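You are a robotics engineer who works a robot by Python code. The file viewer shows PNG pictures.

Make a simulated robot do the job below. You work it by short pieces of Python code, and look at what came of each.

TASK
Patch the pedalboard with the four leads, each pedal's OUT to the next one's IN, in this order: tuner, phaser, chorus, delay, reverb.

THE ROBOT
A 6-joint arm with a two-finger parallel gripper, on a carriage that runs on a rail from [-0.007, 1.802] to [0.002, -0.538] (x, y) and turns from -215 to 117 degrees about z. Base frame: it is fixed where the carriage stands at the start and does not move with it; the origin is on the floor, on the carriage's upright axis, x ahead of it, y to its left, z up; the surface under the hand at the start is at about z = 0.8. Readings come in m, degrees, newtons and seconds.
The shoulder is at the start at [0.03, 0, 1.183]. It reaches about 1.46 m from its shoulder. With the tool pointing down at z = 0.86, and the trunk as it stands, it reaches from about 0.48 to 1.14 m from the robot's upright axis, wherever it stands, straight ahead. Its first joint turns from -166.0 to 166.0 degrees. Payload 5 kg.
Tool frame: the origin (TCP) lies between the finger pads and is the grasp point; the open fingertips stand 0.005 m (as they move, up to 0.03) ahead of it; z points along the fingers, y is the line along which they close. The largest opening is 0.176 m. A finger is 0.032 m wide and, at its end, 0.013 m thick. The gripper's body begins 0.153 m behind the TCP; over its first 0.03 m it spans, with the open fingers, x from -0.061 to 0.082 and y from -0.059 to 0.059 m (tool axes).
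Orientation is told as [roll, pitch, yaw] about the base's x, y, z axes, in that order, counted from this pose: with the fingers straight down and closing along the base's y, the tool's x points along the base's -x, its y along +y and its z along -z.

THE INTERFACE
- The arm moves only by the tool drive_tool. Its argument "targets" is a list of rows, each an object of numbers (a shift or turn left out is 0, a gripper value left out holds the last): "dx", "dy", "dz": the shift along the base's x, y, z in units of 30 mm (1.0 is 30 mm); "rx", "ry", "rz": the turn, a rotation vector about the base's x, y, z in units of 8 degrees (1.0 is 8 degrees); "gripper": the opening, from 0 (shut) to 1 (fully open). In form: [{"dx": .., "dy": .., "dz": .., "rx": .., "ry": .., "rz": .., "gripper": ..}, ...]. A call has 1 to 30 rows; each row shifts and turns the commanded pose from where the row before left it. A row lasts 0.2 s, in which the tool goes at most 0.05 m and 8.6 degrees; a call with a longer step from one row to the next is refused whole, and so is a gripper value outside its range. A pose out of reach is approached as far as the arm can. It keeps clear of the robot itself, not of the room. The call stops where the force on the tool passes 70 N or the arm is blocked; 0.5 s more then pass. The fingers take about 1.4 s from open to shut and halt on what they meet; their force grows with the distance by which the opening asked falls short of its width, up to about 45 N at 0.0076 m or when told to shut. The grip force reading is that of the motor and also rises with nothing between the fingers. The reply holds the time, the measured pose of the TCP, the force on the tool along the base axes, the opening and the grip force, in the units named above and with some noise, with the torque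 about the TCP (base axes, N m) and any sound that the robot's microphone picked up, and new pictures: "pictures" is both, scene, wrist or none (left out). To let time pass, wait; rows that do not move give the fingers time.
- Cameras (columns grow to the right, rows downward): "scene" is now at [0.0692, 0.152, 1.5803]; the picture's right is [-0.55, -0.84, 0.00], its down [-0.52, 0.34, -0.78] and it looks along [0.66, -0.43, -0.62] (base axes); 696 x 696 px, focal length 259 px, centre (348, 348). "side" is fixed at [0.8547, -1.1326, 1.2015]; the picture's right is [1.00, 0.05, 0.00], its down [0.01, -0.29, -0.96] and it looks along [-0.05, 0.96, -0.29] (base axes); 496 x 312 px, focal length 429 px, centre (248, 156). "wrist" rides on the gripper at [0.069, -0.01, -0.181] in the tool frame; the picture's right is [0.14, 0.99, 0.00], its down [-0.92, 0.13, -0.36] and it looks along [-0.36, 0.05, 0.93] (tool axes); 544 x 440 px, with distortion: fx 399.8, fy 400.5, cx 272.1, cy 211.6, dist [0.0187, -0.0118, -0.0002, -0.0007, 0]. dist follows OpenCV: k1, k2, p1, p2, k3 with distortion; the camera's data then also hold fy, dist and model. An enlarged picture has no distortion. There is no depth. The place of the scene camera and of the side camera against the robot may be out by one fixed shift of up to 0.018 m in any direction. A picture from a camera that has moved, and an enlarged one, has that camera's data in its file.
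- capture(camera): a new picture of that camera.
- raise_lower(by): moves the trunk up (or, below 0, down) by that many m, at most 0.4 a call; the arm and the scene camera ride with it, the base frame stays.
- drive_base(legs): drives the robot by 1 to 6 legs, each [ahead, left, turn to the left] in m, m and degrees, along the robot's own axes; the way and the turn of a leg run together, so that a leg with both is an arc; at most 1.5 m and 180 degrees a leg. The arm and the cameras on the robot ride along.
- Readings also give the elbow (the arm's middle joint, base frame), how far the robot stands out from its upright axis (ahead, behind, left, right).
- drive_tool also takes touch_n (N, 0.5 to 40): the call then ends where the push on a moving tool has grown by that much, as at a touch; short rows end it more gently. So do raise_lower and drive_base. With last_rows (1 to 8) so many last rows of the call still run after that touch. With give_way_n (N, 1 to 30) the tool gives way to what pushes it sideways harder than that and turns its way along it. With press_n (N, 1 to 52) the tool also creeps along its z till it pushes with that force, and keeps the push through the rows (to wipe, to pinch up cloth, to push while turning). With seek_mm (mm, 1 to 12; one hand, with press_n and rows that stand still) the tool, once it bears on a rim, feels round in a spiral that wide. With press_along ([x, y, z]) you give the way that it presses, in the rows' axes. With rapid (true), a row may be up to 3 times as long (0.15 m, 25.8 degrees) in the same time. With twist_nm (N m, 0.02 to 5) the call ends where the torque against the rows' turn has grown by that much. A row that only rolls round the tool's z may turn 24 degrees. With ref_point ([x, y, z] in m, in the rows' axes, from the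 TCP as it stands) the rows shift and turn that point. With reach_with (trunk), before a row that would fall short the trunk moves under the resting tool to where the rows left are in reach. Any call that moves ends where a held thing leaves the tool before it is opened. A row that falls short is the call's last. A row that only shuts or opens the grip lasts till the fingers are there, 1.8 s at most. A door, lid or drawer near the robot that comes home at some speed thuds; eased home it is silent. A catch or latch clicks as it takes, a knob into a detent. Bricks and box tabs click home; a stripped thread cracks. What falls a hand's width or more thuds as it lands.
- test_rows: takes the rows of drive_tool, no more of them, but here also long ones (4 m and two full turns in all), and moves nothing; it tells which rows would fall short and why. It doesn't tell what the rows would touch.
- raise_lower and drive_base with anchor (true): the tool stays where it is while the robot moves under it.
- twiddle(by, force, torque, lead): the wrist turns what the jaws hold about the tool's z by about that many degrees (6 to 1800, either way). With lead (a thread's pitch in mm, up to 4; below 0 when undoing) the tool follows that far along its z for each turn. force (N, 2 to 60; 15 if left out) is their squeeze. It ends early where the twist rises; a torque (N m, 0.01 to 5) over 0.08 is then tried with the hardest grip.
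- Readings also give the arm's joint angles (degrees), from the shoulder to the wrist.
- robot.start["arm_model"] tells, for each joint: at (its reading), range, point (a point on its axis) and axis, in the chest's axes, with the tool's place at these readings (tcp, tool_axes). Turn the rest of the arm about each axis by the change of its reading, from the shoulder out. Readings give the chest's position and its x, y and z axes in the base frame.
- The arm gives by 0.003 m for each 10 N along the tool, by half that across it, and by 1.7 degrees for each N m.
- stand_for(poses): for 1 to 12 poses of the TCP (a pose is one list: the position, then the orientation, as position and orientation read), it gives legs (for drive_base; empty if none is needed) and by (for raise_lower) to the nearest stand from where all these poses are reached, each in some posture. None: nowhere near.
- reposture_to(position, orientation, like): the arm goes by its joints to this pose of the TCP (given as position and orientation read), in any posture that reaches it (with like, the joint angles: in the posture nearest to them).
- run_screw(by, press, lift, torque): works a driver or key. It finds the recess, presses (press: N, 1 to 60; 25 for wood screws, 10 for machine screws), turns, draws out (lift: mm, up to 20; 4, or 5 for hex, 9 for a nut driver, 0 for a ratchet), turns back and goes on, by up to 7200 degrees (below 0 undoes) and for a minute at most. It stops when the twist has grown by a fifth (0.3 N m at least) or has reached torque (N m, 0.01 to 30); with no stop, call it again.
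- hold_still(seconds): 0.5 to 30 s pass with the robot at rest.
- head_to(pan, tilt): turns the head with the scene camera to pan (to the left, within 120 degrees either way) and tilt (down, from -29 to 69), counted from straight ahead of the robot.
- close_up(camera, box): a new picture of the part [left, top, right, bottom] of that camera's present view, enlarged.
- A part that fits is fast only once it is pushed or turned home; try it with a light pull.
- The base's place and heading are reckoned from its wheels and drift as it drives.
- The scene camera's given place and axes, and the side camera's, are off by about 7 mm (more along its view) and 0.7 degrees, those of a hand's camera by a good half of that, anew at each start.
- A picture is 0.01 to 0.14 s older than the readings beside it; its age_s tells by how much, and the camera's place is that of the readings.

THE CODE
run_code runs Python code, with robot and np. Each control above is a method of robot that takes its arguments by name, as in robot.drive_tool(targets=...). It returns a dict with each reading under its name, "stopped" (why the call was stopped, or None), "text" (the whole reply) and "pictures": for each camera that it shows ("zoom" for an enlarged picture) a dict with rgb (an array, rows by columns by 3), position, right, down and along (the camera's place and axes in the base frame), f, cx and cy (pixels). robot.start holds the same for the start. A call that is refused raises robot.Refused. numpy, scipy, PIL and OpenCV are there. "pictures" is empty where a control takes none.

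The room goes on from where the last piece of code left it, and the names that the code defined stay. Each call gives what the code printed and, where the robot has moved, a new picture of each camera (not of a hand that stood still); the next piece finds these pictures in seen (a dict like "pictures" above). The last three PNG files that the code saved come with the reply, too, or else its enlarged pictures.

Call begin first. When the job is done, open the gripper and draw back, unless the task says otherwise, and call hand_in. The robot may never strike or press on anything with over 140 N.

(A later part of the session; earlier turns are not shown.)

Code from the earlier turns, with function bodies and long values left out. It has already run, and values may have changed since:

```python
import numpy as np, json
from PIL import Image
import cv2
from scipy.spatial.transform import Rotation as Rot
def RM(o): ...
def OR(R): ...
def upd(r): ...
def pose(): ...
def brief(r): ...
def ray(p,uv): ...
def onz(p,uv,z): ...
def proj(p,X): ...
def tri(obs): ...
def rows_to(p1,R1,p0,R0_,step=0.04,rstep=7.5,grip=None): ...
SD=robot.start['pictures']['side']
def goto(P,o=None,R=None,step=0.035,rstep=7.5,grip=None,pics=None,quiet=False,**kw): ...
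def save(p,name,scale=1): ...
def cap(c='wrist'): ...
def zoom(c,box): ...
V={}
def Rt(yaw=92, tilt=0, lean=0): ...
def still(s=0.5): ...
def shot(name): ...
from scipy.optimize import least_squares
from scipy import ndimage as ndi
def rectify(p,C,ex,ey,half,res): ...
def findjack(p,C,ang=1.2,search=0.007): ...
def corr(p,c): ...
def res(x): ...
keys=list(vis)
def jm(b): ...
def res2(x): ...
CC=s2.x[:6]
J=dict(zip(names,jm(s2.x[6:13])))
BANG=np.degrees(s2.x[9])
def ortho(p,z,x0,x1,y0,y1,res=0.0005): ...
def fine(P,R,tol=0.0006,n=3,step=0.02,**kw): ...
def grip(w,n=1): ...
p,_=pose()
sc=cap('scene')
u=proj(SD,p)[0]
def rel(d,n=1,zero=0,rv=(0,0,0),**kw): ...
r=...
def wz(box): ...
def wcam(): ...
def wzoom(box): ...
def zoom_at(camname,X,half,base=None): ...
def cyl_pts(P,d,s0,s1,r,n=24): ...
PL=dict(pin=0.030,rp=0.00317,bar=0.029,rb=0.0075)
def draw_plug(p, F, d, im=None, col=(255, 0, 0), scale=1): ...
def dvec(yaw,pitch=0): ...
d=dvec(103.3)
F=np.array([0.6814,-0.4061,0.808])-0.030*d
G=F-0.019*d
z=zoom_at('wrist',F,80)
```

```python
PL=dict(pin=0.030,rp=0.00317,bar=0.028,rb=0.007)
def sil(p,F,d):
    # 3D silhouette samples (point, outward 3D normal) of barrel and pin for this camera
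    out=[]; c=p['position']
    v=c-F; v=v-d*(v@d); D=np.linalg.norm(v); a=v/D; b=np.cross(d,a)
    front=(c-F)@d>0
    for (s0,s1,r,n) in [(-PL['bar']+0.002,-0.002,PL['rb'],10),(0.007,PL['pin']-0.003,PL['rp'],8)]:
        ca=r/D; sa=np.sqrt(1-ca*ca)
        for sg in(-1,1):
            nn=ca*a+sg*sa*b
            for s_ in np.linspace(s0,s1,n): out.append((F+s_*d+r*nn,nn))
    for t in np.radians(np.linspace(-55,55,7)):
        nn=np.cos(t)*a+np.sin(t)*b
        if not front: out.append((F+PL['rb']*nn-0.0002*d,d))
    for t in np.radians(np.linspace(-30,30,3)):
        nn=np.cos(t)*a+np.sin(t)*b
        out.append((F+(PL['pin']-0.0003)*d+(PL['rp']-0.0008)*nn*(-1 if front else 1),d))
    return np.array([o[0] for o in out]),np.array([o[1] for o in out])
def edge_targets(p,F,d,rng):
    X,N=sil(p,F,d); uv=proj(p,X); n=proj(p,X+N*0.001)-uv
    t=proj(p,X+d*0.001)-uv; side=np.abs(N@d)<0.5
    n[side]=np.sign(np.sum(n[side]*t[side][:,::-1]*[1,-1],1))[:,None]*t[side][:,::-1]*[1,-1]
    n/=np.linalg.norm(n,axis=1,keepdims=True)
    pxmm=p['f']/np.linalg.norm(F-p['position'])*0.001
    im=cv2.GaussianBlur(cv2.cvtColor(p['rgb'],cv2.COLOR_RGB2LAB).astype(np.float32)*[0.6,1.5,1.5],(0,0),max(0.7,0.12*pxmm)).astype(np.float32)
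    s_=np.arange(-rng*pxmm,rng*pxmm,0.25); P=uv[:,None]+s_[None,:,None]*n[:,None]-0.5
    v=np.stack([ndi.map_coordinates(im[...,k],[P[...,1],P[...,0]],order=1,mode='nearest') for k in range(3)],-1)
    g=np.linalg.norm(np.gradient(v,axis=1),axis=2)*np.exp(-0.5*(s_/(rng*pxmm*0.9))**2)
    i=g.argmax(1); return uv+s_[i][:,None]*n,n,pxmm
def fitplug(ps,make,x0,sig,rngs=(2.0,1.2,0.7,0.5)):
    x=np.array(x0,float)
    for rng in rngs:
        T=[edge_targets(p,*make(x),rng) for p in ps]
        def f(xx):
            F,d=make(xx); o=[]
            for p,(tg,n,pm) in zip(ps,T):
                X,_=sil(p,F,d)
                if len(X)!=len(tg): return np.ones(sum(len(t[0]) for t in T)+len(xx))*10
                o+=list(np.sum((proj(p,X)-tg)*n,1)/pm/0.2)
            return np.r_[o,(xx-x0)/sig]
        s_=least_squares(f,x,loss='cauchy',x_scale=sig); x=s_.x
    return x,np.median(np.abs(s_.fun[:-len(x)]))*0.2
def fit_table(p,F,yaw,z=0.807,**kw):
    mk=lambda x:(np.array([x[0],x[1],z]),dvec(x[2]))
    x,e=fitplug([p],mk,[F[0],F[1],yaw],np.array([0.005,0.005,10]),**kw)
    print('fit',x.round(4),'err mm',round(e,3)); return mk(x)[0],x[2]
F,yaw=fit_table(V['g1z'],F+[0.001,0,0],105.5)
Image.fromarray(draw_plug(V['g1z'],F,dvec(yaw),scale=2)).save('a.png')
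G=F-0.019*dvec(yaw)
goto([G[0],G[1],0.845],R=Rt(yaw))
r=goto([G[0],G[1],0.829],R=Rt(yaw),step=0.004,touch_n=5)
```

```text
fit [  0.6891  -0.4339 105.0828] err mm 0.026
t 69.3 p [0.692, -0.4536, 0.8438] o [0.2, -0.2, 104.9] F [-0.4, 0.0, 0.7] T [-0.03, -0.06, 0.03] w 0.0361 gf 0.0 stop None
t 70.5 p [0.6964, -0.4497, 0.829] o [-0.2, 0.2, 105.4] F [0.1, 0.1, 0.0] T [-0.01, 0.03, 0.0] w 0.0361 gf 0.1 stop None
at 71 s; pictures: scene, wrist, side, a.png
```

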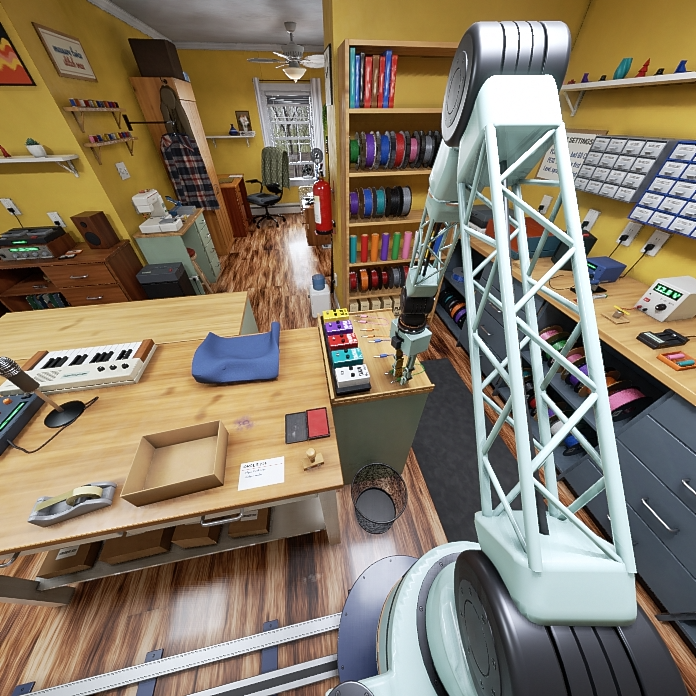

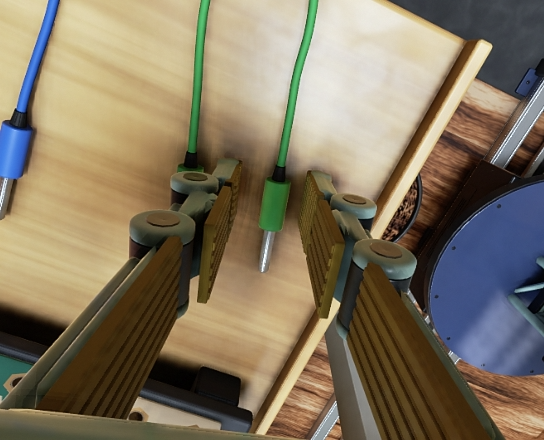

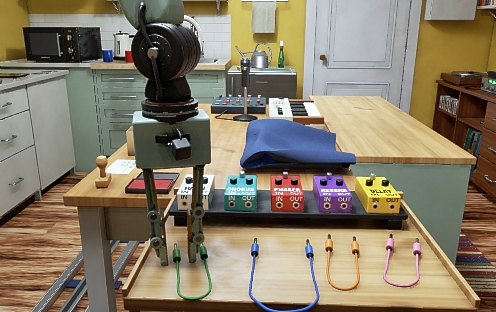

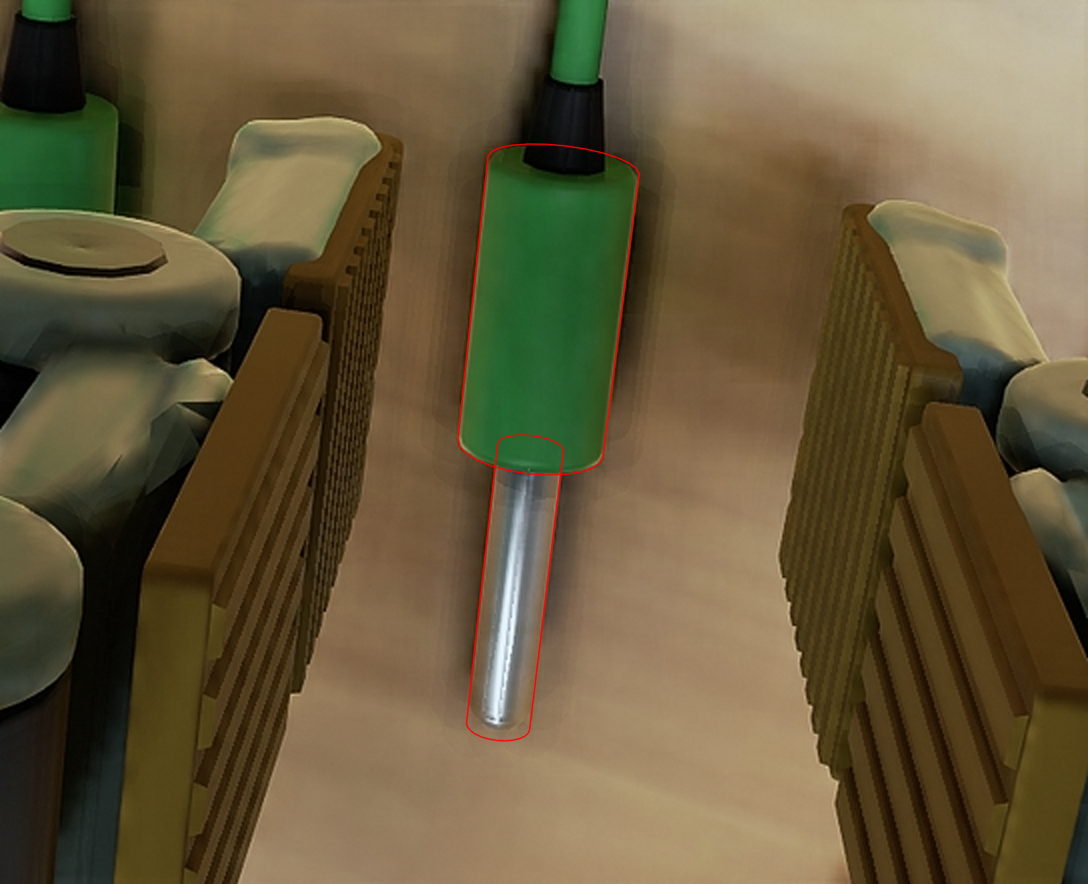

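```python
C={'p':pose()[0],'R':pose()[1],'n':1}
def track(r,dp,dR,learn=True):
    p=np.array(r['position']); R=RM(r['orientation'])
    if r['stopped']:
        C.update(p=p,R=R,n=1); return
    C['p']=C['p']+dp; C['R']=dR@C['R']
    if learn and np.linalg.norm(r['contact_force'])<3.5:
        C['n']+=1; k=max(1/C['n'],0.2)
        C['p']=C['p']+k*(p-C['p']); C['R']=Rot.from_rotvec(k*Rot.from_matrix(R@C['R'].T).as_rotvec()).as_matrix()@C['R']
def goto(P,o=None,R=None,step=0.03,rstep=6,grip=None,quiet=False,**kw):
    R1=R if R is not None else (RM(o) if o is not None else C['R'])
    P=np.array(P,float); rows=rows_to(P,R1,C['p'],C['R'],step,rstep,grip); assert len(rows)<=30
    r=upd(robot.drive_tool(targets=rows,**kw))
    track(r,P-C['p'],R1@C['R'].T)
    if not quiet: brief(r)
    return r
def fine(P,R=None,tol=0.0007,n=6,**kw):
    P=np.array(P,float)
    for i in range(n):
        r=goto(P+(np.random.randn(3)*0.00015 if i else 0),R=R,quiet=True,**kw)
        if r['stopped'] or np.linalg.norm(pose()[0]-P)<tol: break
    print('tries',i+1,'err mm',((pose()[0]-P)*1000).round(1)); brief(r); return r
fine([G[0],G[1],0.8295],Rt(yaw),tol=0.001)
z=zoom_at('wrist',F,80); F2,yaw2=fit_table(z,F,yaw)
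p,R=pose(); print('F in tool',((F2-p)@R*1000).round(1))
r=grip(0.0,2); print(r['text'])
```

```text
tries 6 err mm [-1.1  1.6  0.2]
t 73.3 p [0.693, -0.4507, 0.8297] o [-0.1, 0.1, 105.6] F [-0.8, 0.3, -0.2] T [0.01, 0.01, 0.0] w 0.036 gf 0.0 stop None
fit [  0.6889  -0.4342 105.0507] err mm 0.019
F in tool [-17.1  -0.4  22.7]
t 74.5 p [0.6941, -0.4517, 0.8298] o [-0.1, 0.1, 104.9] F [-0.1, -0.2, 1.0] T [-0.02, -0.03, 0.0] w 0.0133 gf 44.4 stop None
t: 74.5
position: [0.6941, -0.4517, 0.8298]
orientation: [-0.1, 0.1, 104.9]
contact_force: [-0.1, -0.2, 1.0]
mean force: [-0.07, 0.02, 0.12]
torque: [-0.02, -0.03, 0.0]
gripper_width: 0.0133
gripper_force: 44.4
joint angles: [10.6, 46.0, 0.0, 117.8, -0.4, 16.0, -115.2]
elbow: [0.5198, -0.4182, 1.6015]
joints allow a turn about the tool's z of: [290.0, -50.0]
trunk travel left (down, up): [-0.15, 0.2]
robot x, y, heading: [-0.0017, -0.3272, 0.1]
stands out: [0.76, 0.247, 2.36, 0.441]
chest position: [0.0005, -0.3289, 1.1822]
chest axes: [[1.0, 0.0, 0.0], [0.0, 1.0, 0.0], [0.0, 0.0, 1.0]]
head pan, tilt: [-10.0, 42.0]
at 75 s; pictures: scene, wrist, side, 129_zoom.png
```

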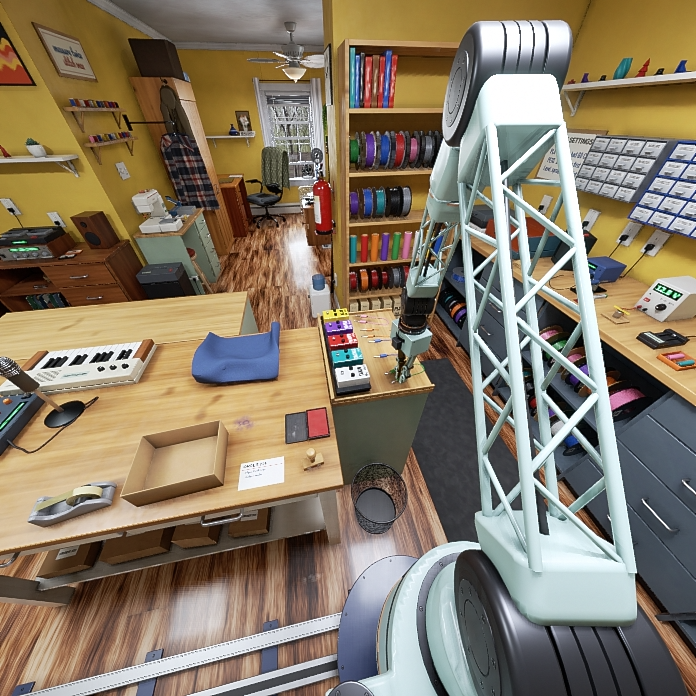

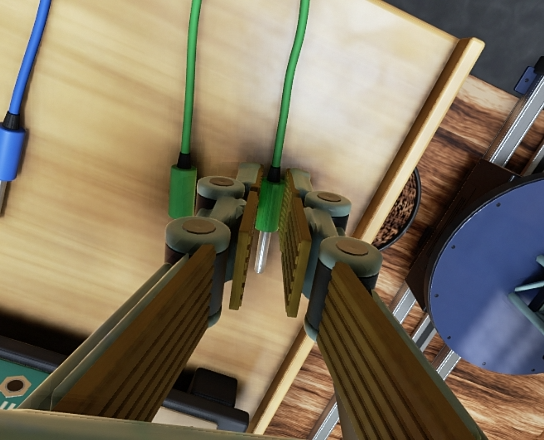

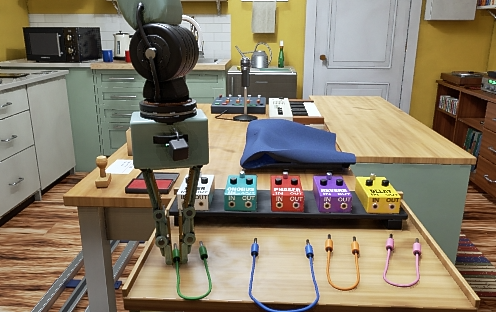

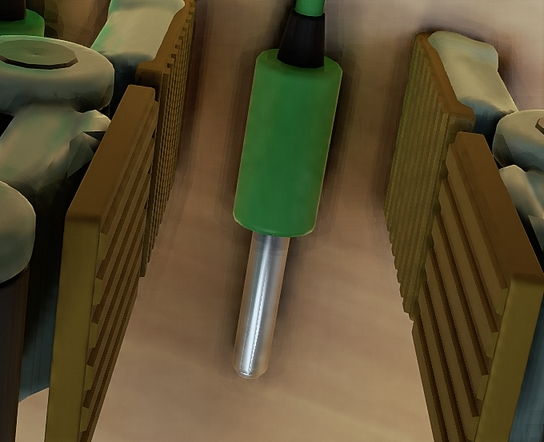

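```python
# camera in tool frame (mean over the survey shots)
Ts=[];Rs=[]
for k in keys:
    p=corr(V[k],CC); R=RM(V[k]['o']); Ts.append((p['position']-V[k]['tcp'])@R); Rs.append(R.T@np.stack([p['right'],p['down'],p['along']],1))
CT=np.mean(Ts,0); CR=Rot.from_matrix(Rs).mean().as_matrix(); print(CT,np.std(Ts,0),CR.round(4))
def tool_of(p):
    M=np.stack([p['right'],p['down'],p['along']],1); R=M@CR.T
    return p['position']-R@CT,R
H={}
def inhand(zt=None,show='a.png'):
    w=wcam(); p,R=tool_of(w)
    Ft=H.get('F',np.array([-0.018,0,0.0225])).copy()
    z=zoom_at('wrist',p+R@(Ft+[-0.003,0,0]),60,base=w); p,R=tool_of(z)
    if zt is not None: Ft[2]=zt
    pit=H.get('pitch',0.)
    def dt(a,pit): 
        a,pit=np.radians([a,pit]); return np.array([-np.cos(a)*np.cos(pit),np.sin(a)*np.cos(pit),-np.sin(pit)])
    mk=lambda x:(p+R@np.array([x[0],x[1],Ft[2]]),R@dt(x[2],pit))
    x,e=fitplug([z],mk,[Ft[0],Ft[1],0],np.array([0.005,0.002,3]),rngs=(1.5,1.0,0.6,0.4))
    H['F']=np.array([x[0],x[1],Ft[2]]); H['d']=dt(x[2],pit); H['pitch']=pit
    print('in hand F mm',(H['F']*1000).round(2),'yaw',x[2].round(2),'err',round(e,3))
    if show: Image.fromarray(draw_plug(z,*mk(x),scale=2)).save(show)
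    return z
def plug_now():
    p,R=pose(); return p+R@H['F'],R@H['d']
still(); inhand(zt=pose()[0][2]-0.807)
p,R=pose()
goto([p[0]+0.003,p[1]+0.005,0.85],step=0.01)
goto([0.712,-0.43,0.874],R=Rt(96),step=0.01,rstep=3)
still(); inhand(show='b.png')
F,d=plug_now(); z=zoom_at('scene',F,30); Image.fromarray(draw_plug(z,F,d,scale=1)).save('c.png')
```

```text
[ 0.07258704 -0.00749388 -0.18630359] [0.00077704 0.00078884 0.00082302] [[ 0.15   -0.9207 -0.3603]
 [ 0.9887  0.1424  0.0477]
 [ 0.0073 -0.3633  0.9316]]
in hand F mm [-18.2    1.13  22.8 ] yaw 0.69 err 0.048
t 76.1 p [0.6977, -0.4467, 0.8483] o [-0.1, 0.1, 105.0] F [0.5, 0.5, -0.7] T [0.01, 0.02, -0.01] w 0.0133 gf 44.7 stop None
t 77.4 p [0.7121, -0.431, 0.8741] o [0.1, 0.0, 96.3] F [-0.2, 0.6, 0.8] T [0.02, 0.03, -0.01] w 0.0133 gf 45.1 stop None
in hand F mm [-18.15   1.23  22.8 ] yaw 0.82 err 0.073
at 79 s; pictures: scene, wrist, side, a.png, b.png, c.png
```

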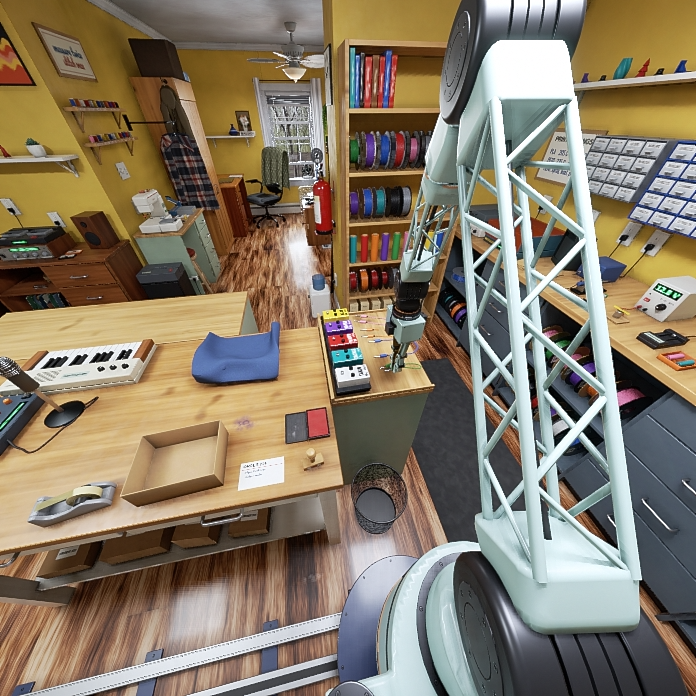

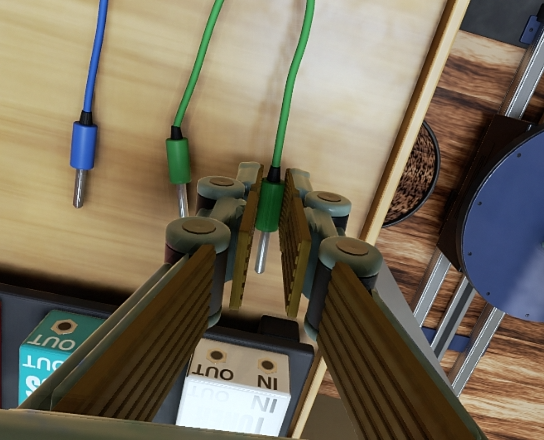

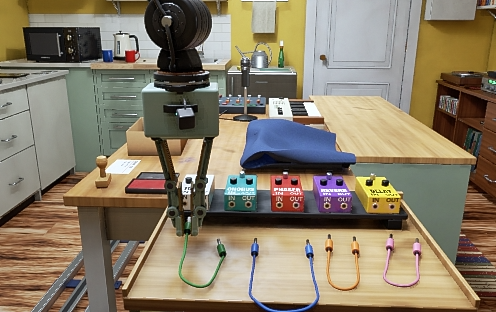

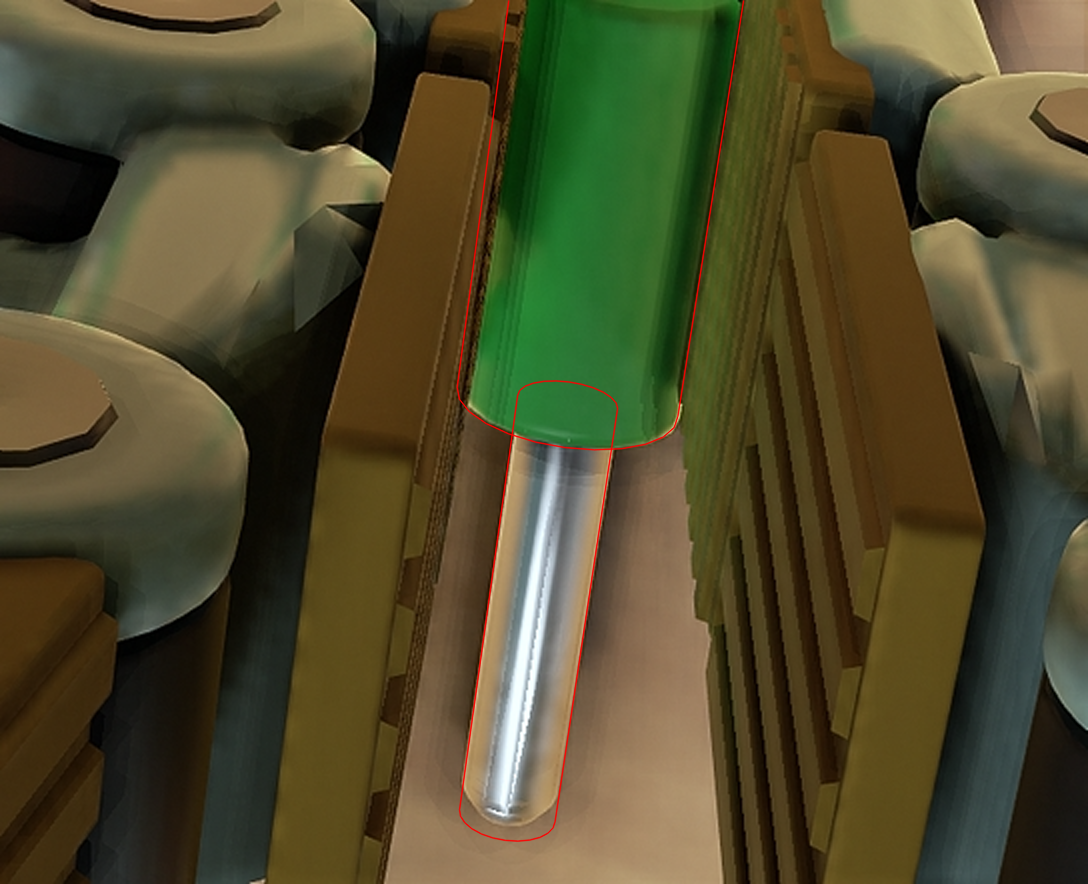

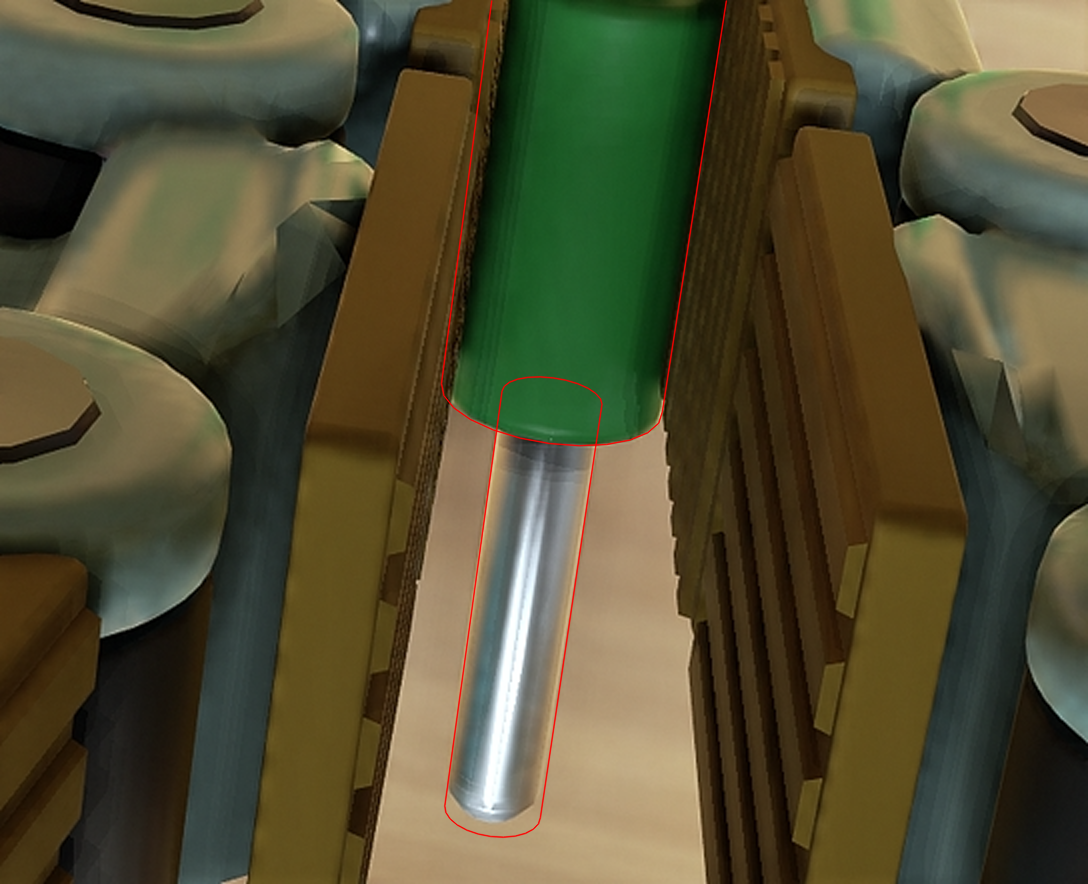

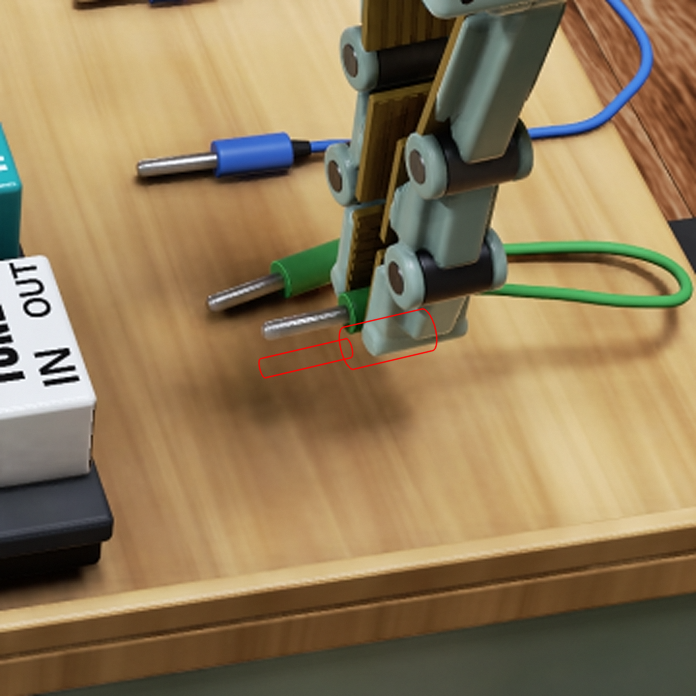

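```python
for i in range(6):
    r=rel([0,0,0.0002*(-1)**i]); w=wcam(); p,R=tool_of(w)
    zj=zoom_at('wrist',J['To'],40,base=w); uv,c,im=findjack(zj,J['To']); 
    print(r['position'],p.round(4),OR(R).round(2),'jack px',proj(w,zj['position']+ray(zj,uv)[0])[0].round(2),round(c,2))
z=zoom_at('side',np.array([0.75,-0.45,0.83]),70); save(z,'a.png',2)
z=zoom_at('scene',np.array([0.75,-0.42,0.83]),45); save(z,'b.png')
```

```text
[0.7121, -0.4309, 0.8742] [ 0.7127 -0.4319  0.8741] [ 4.000e-02 -1.800e-01  9.627e+01] jack px [216.69 355.35] 0.95
[0.7108, -0.429, 0.874] [ 0.7117 -0.4292  0.8744] [-3.000e-02 -1.200e-01  9.615e+01] jack px [215.79 353.54] 0.95
[0.7108, -0.4291, 0.8741] [ 0.7117 -0.4292  0.8745] [ 2.000e-02 -1.700e-01  9.613e+01] jack px [215.85 353.68] 0.95
[0.7109, -0.4292, 0.874] [ 0.7118 -0.4293  0.8744] [ 1.000e-02 -1.800e-01  9.612e+01] jack px [215.93 353.68] 0.95
[0.713, -0.4307, 0.873] [ 0.7117 -0.4296  0.8721] [ 8.000e-02 -1.600e-01  9.633e+01] jack px [217.27 354.28] 0.95
[0.713, -0.4307, 0.8729] [ 0.7117 -0.4297  0.872 ] [ 2.000e-02 -1.500e-01  9.633e+01] jack px [217.22 354.36] 0.95
at 81 s; pictures: scene, wrist, side, a.png, b.png
```

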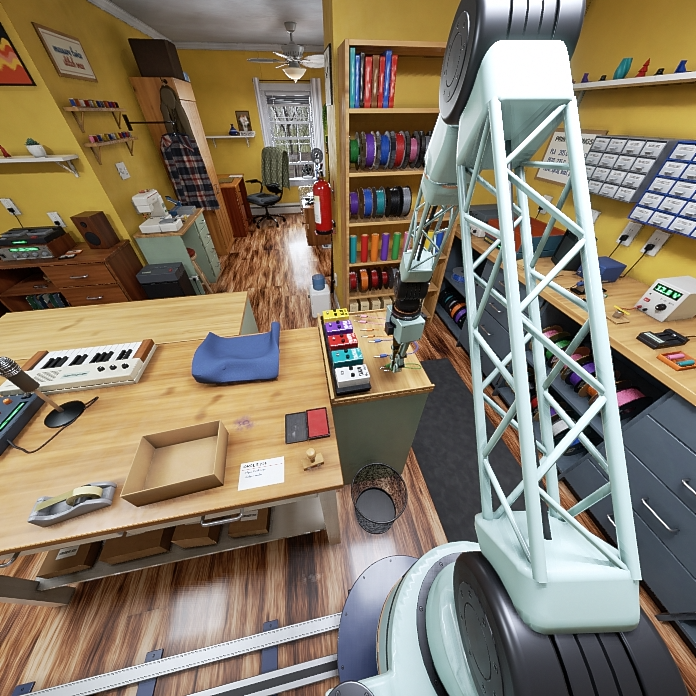

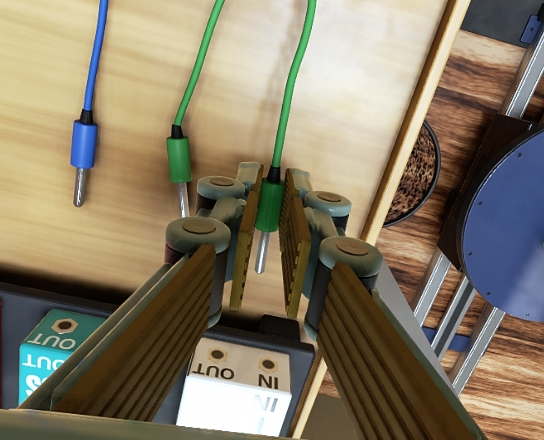

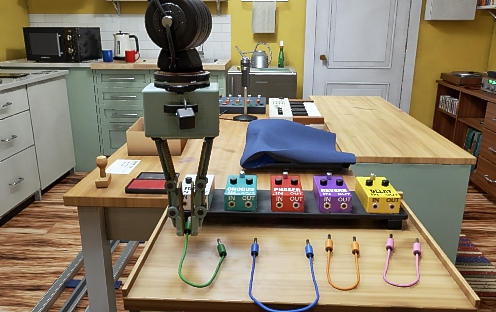

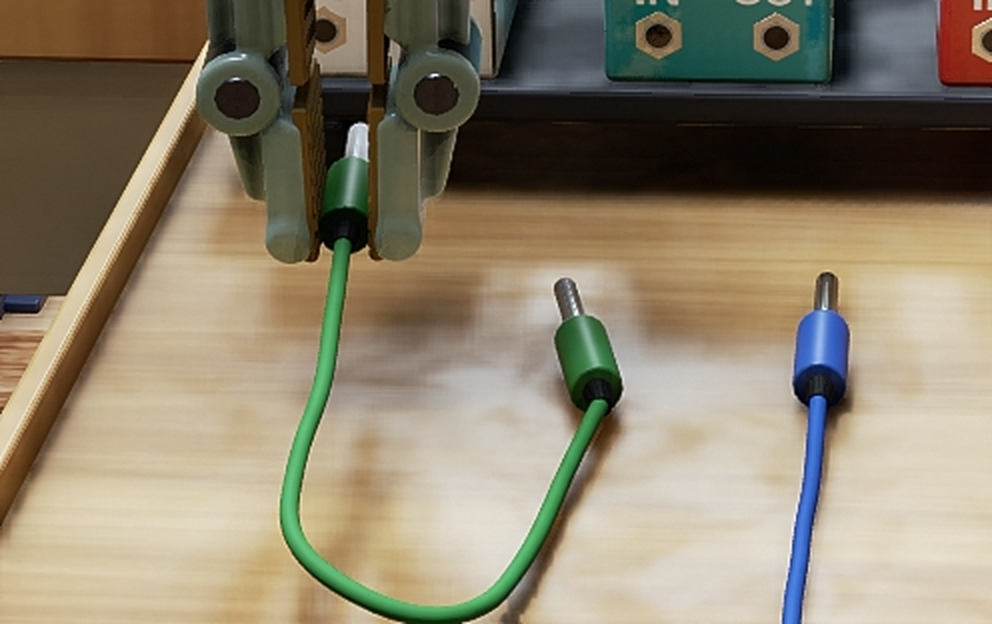

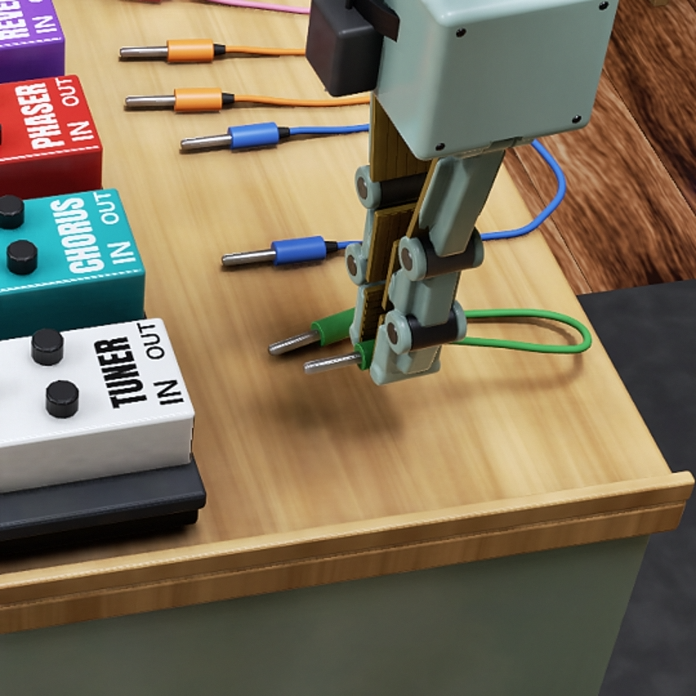

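```python
NB=dvec(90+BANG)
def aim(jn,gap,lean=0,off=(0,0,0)):
    # tool pose that puts the plug's tip `gap` before jack jn, along the jack's axis
    R=Rt(90+BANG,0,lean); d=R@H['d']
    ax=np.cross(d,NB); R=Rot.from_rotvec(ax).as_matrix()@R
    Fw=J[jn]+np.array(off)-NB*(gap+PL['pin'])
    return Fw-R@H['F'],R
def check(jn,show='a.png',half=60):
    w=wcam(); p,R=tool_of(w); tip=p+R@(H['F']+PL['pin']*H['d'])
    z=zoom_at('wrist',(tip+J[jn])/2,half,base=w); p,R=tool_of(z); tip=p+R@(H['F']+PL['pin']*H['d'])
    uv,c,im=findjack(z,J[jn],search=0.004)
    dd=ray(z,uv)[0]; X=z['position']+dd*((J[jn]-z['position'])@NB)/(dd@NB)
    ex=dvec(BANG)
    print('jack seen - model mm',((X-J[jn])*1000).round(1),'corr',round(c,2),'| tip - model jack (side,along,up)',(np.array([(tip-J[jn])@ex,(tip-J[jn])@NB,(tip-J[jn])[2]])*1000).round(1),'| tip side vs seen',round((tip-X)@ex*1000,1))
    if show:
        im=draw_plug(z,p+R@H['F'],R@H['d'],scale=2)
        t=np.linspace(0,2*np.pi,40); ring=J[jn]+0.0037*(np.cos(t)[:,None]*ex+np.sin(t)[:,None]*np.array([0,0,1.]))
        cv2.polylines(im,[((proj(z,ring)*2-.5)*16).astype(np.int32)],True,(0,255,0),1,cv2.LINE_AA,4)
        Image.fromarray(im).save(show)
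    return tip,X
P,R=aim('To',0.012)
goto(P,R=R,step=0.008,rstep=2); still()
check('To')
z=zoom_at('side',np.array([0.75,-0.38,0.84]),60); save(z,'b.png',2)
z=zoom_at('scene',J['To']+[0,-0.02,0],29); save(z,'c.png')
```

```text
t 82.5 p [0.7191, -0.3776, 0.8717] o [0.0, 0.2, 90.2] F [0.6, 0.1, 0.1] T [-0.06, -0.02, 0.0] w 0.0133 gf 44.7 stop None
jack seen - model mm [0.6 0.  2.8] corr 0.92 | tip - model jack (side,along,up) [  0.7 -11.1  -1.7] | tip side vs seen 0.1
at 83 s; pictures: scene, wrist, side, a.png, b.png, c.png
```

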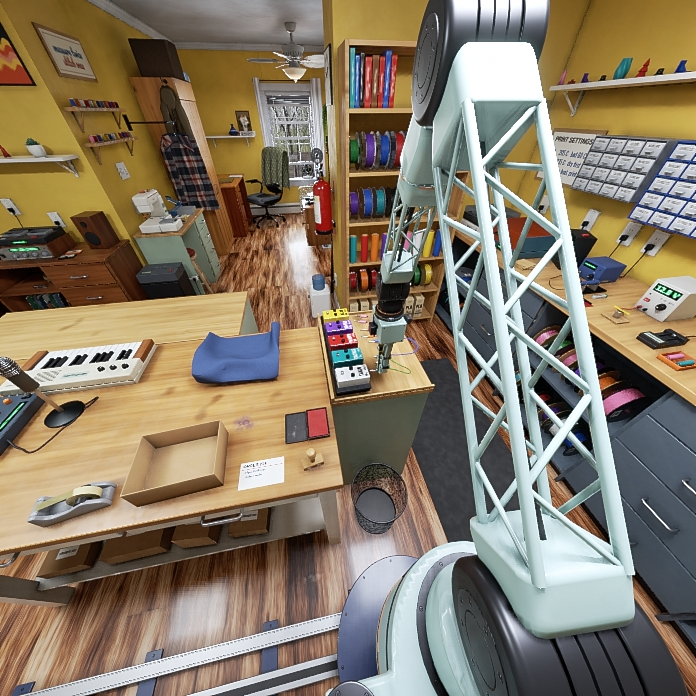

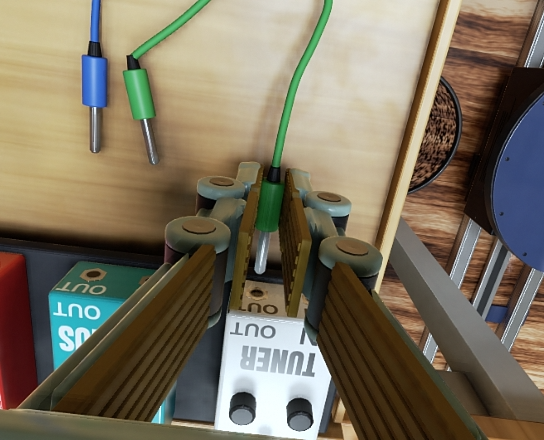

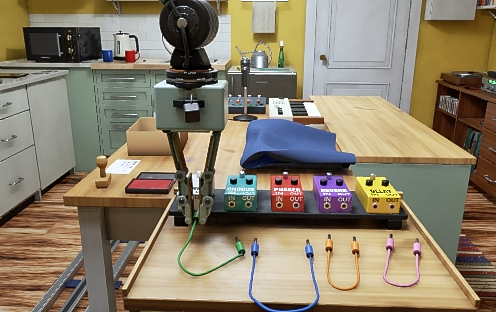

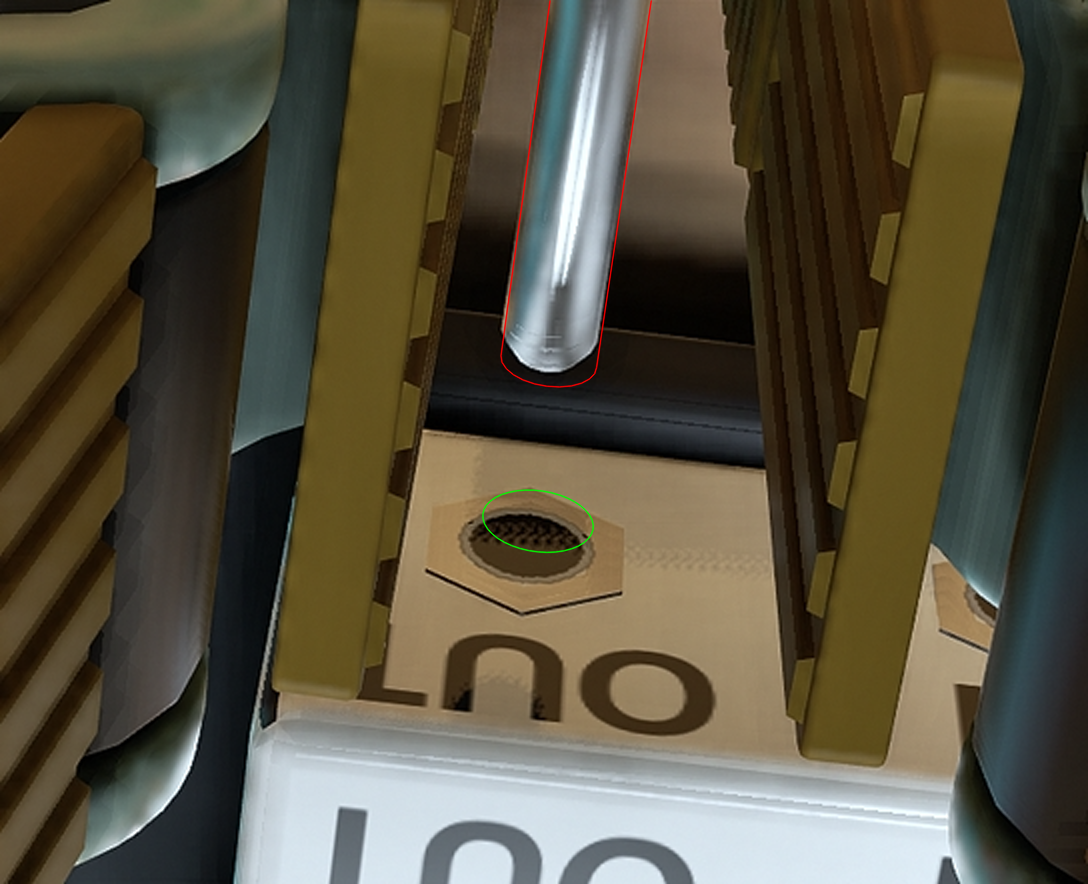

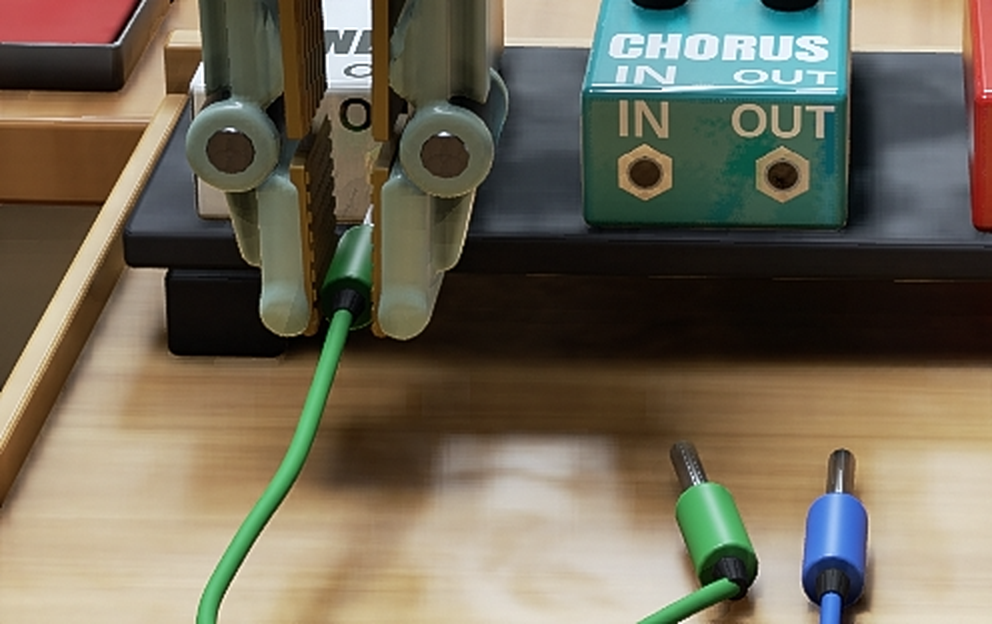

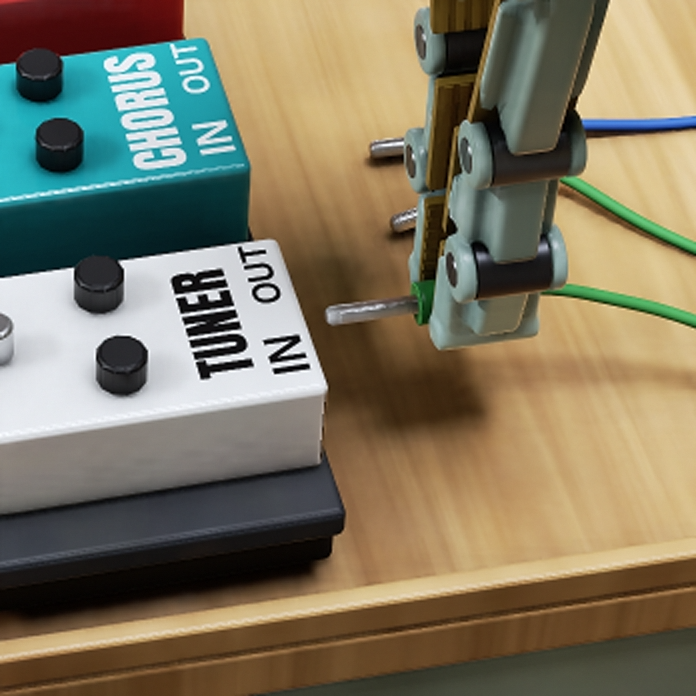

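```python
for i in range(3):
    P,R=aim('To',0.005,off=(0,0,0.0005+0.0002*i)); goto(P,R=R,step=0.004); check('To',show=None)
P,R=aim('To',-0.008,off=(0,0,0.0007))
r=goto(P,R=R,step=0.0015,touch_n=4); print(r['text'])
check('To')
```

```text
t 83.8 p [0.7206, -0.3709, 0.8728] o [0.1, 0.1, 90.2] F [-0.4, 0.1, -0.7] T [-0.02, -0.01, 0.03] w 0.0133 gf 44.6 stop None
jack seen - model mm [ 0.4  0.  -0.8] corr 0.92 | tip - model jack (side,along,up) [ 1.1 -5.4 -1.7] | tip side vs seen 0.7
t 84.0 p [0.7205, -0.3712, 0.8728] o [0.1, 0.0, 90.3] F [0.2, 0.2, 0.2] T [0.0, -0.02, 0.0] w 0.0133 gf 44.7 stop None
jack seen - model mm [-0.4 -0.  -0.2] corr 0.92 | tip - model jack (side,along,up) [ 0.2 -5.8 -0.6] | tip side vs seen 0.6
t 84.8 p [0.719, -0.3709, 0.8741] o [0.2, 0.0, 90.3] F [-0.3, 0.1, -0.9] T [-0.03, 0.04, 0.01] w 0.0133 gf 44.9 stop None
jack seen - model mm [0.4 0.  0.2] corr 0.92 | tip - model jack (side,along,up) [ 0.5 -6.   0.2] | tip side vs seen 0.1
t 87.0 p [0.7193, -0.3567, 0.8749] o [0.2, 0.1, 90.3] F [-0.7, 1.0, -0.2] T [-0.03, 0.02, 0.01] w 0.0133 gf 44.3 stop None
t: 87.0
position: [0.7193, -0.3567, 0.8749]
orientation: [0.2, 0.1, 90.3]
contact_force: [-0.7, 1.0, -0.2]
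torque: [-0.03, 0.02, 0.01]
gripper_width: 0.0133
gripper_force: 44.3
joint angles: [2.4, 42.9, 0.0, 115.6, -0.2, 21.6, -92.5]
elbow: [0.5038, -0.3455, 1.6278]
joints allow a turn about the tool's z of: [260.0, -80.0]
trunk travel left (down, up): [-0.15, 0.2]
robot x, y, heading: [-0.0017, -0.3271, 0.1]
stands out: [0.778, 0.247, 2.36, 0.441]
chest position: [0.0005, -0.3288, 1.1822]
chest axes: [[1.0, 0.0, 0.0], [0.0, 1.0, -0.0001], [0.0, 0.0001, 1.0]]
head pan, tilt: [-10.0, 42.0]
jack seen - model mm [-2.8 -0.1 -3.4] corr 0.47 | tip - model jack (side,along,up) [0.5 8.5 1. ] | tip side vs seen 3.3
at 87 s; pictures: scene, wrist, side, a.png
```

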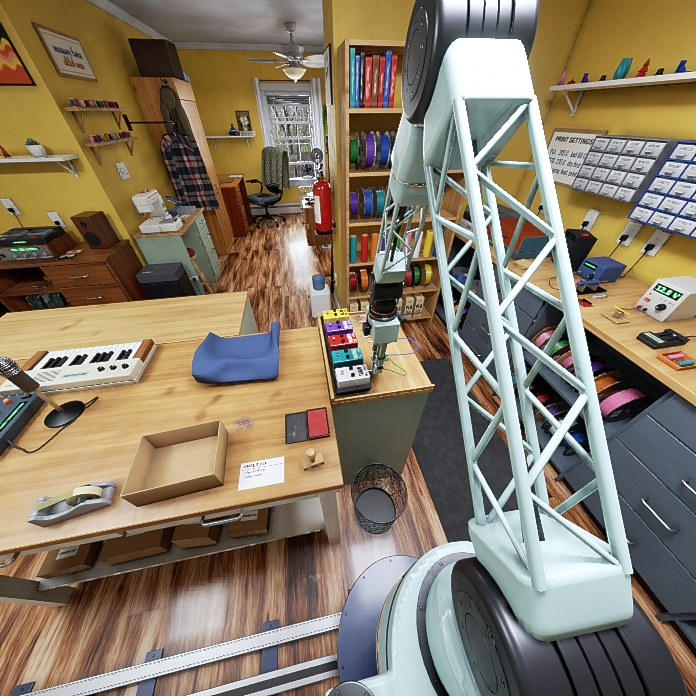

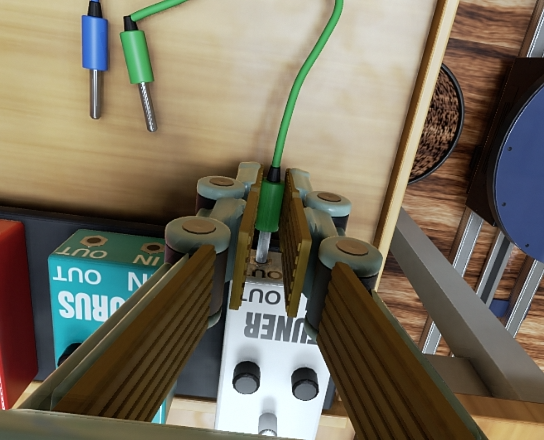

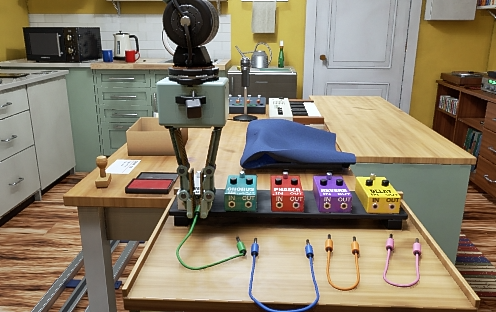

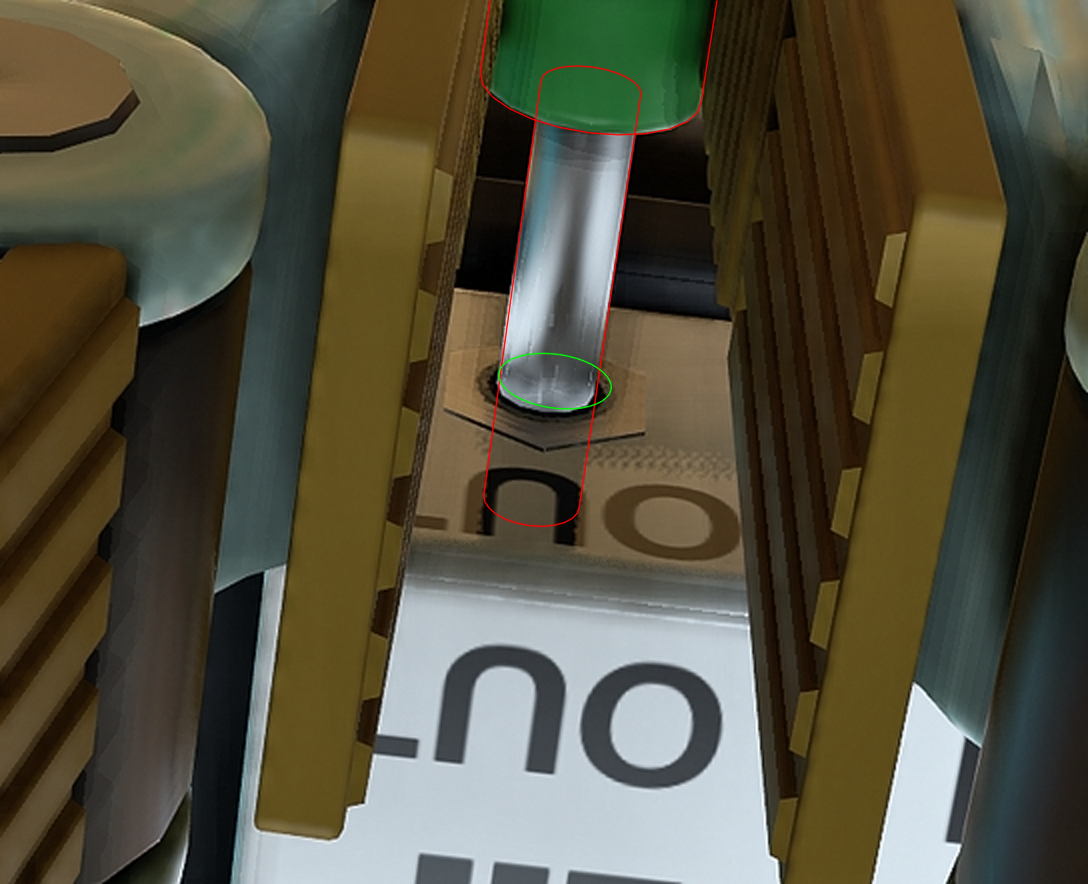

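```python
def snd(r):
    return [l for l in r['text'].split('\n') if any(w in l.lower() for w in('sound','click','stopped','heard','thud','sank','went'))]
def depth(jn):
    F,d=plug_now(); return ((F+PL['pin']*d-J[jn])@NB*1000).round(1)
for g in (0.016,0.022,0.026,0.029,0.032):
    P,R=aim('To',-g,off=(0,0,0.0007))
    r=goto(P,R=R,step=0.0015,touch_n=12); print('depth',depth('To'),snd(r))
    if r['stopped']: break
check('To')
```

```text
t 88.6 p [0.718, -0.349, 0.8753] o [0.1, 0.4, 90.3] F [-1.8, -3.0, -3.0] T [-0.17, 0.03, 0.01] w 0.0133 gf 44.9 stop None
depth 16.4 []
t 90.2 p [0.7181, -0.346, 0.8751] o [0.1, 0.4, 90.4] F [-1.4, -8.3, -0.9] T [-0.23, 0.01, 0.08] w 0.0133 gf 44.8 stop None
depth 19.4 []
t 91.1 p [0.7188, -0.3412, 0.8741] o [0.1, 0.4, 90.5] F [-2.0, -7.9, -0.2] T [-0.2, 0.02, 0.11] w 0.0133 gf 44.6 stop None
depth 24.2 []
t 91.8 p [0.7181, -0.3389, 0.8752] o [0.2, 0.5, 90.6] F [-2.1, -9.4, -1.9] T [-0.29, 0.06, 0.09] w 0.0133 gf 44.4 stop None
depth 26.5 []
t 92.7 p [0.7176, -0.3356, 0.8745] o [0.2, 0.4, 90.4] F [-2.4, -8.3, 0.0] T [-0.2, 0.09, 0.11] w 0.0133 gf 44.7 stop None
depth 29.8 ['heard: snap']
jack seen - model mm [1.  0.  2.2] corr 0.63 | tip - model jack (side,along,up) [ 1.1 29.3  0.9] | tip side vs seen 0.1
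at 93 s; pictures: scene, wrist, side, a.png
```

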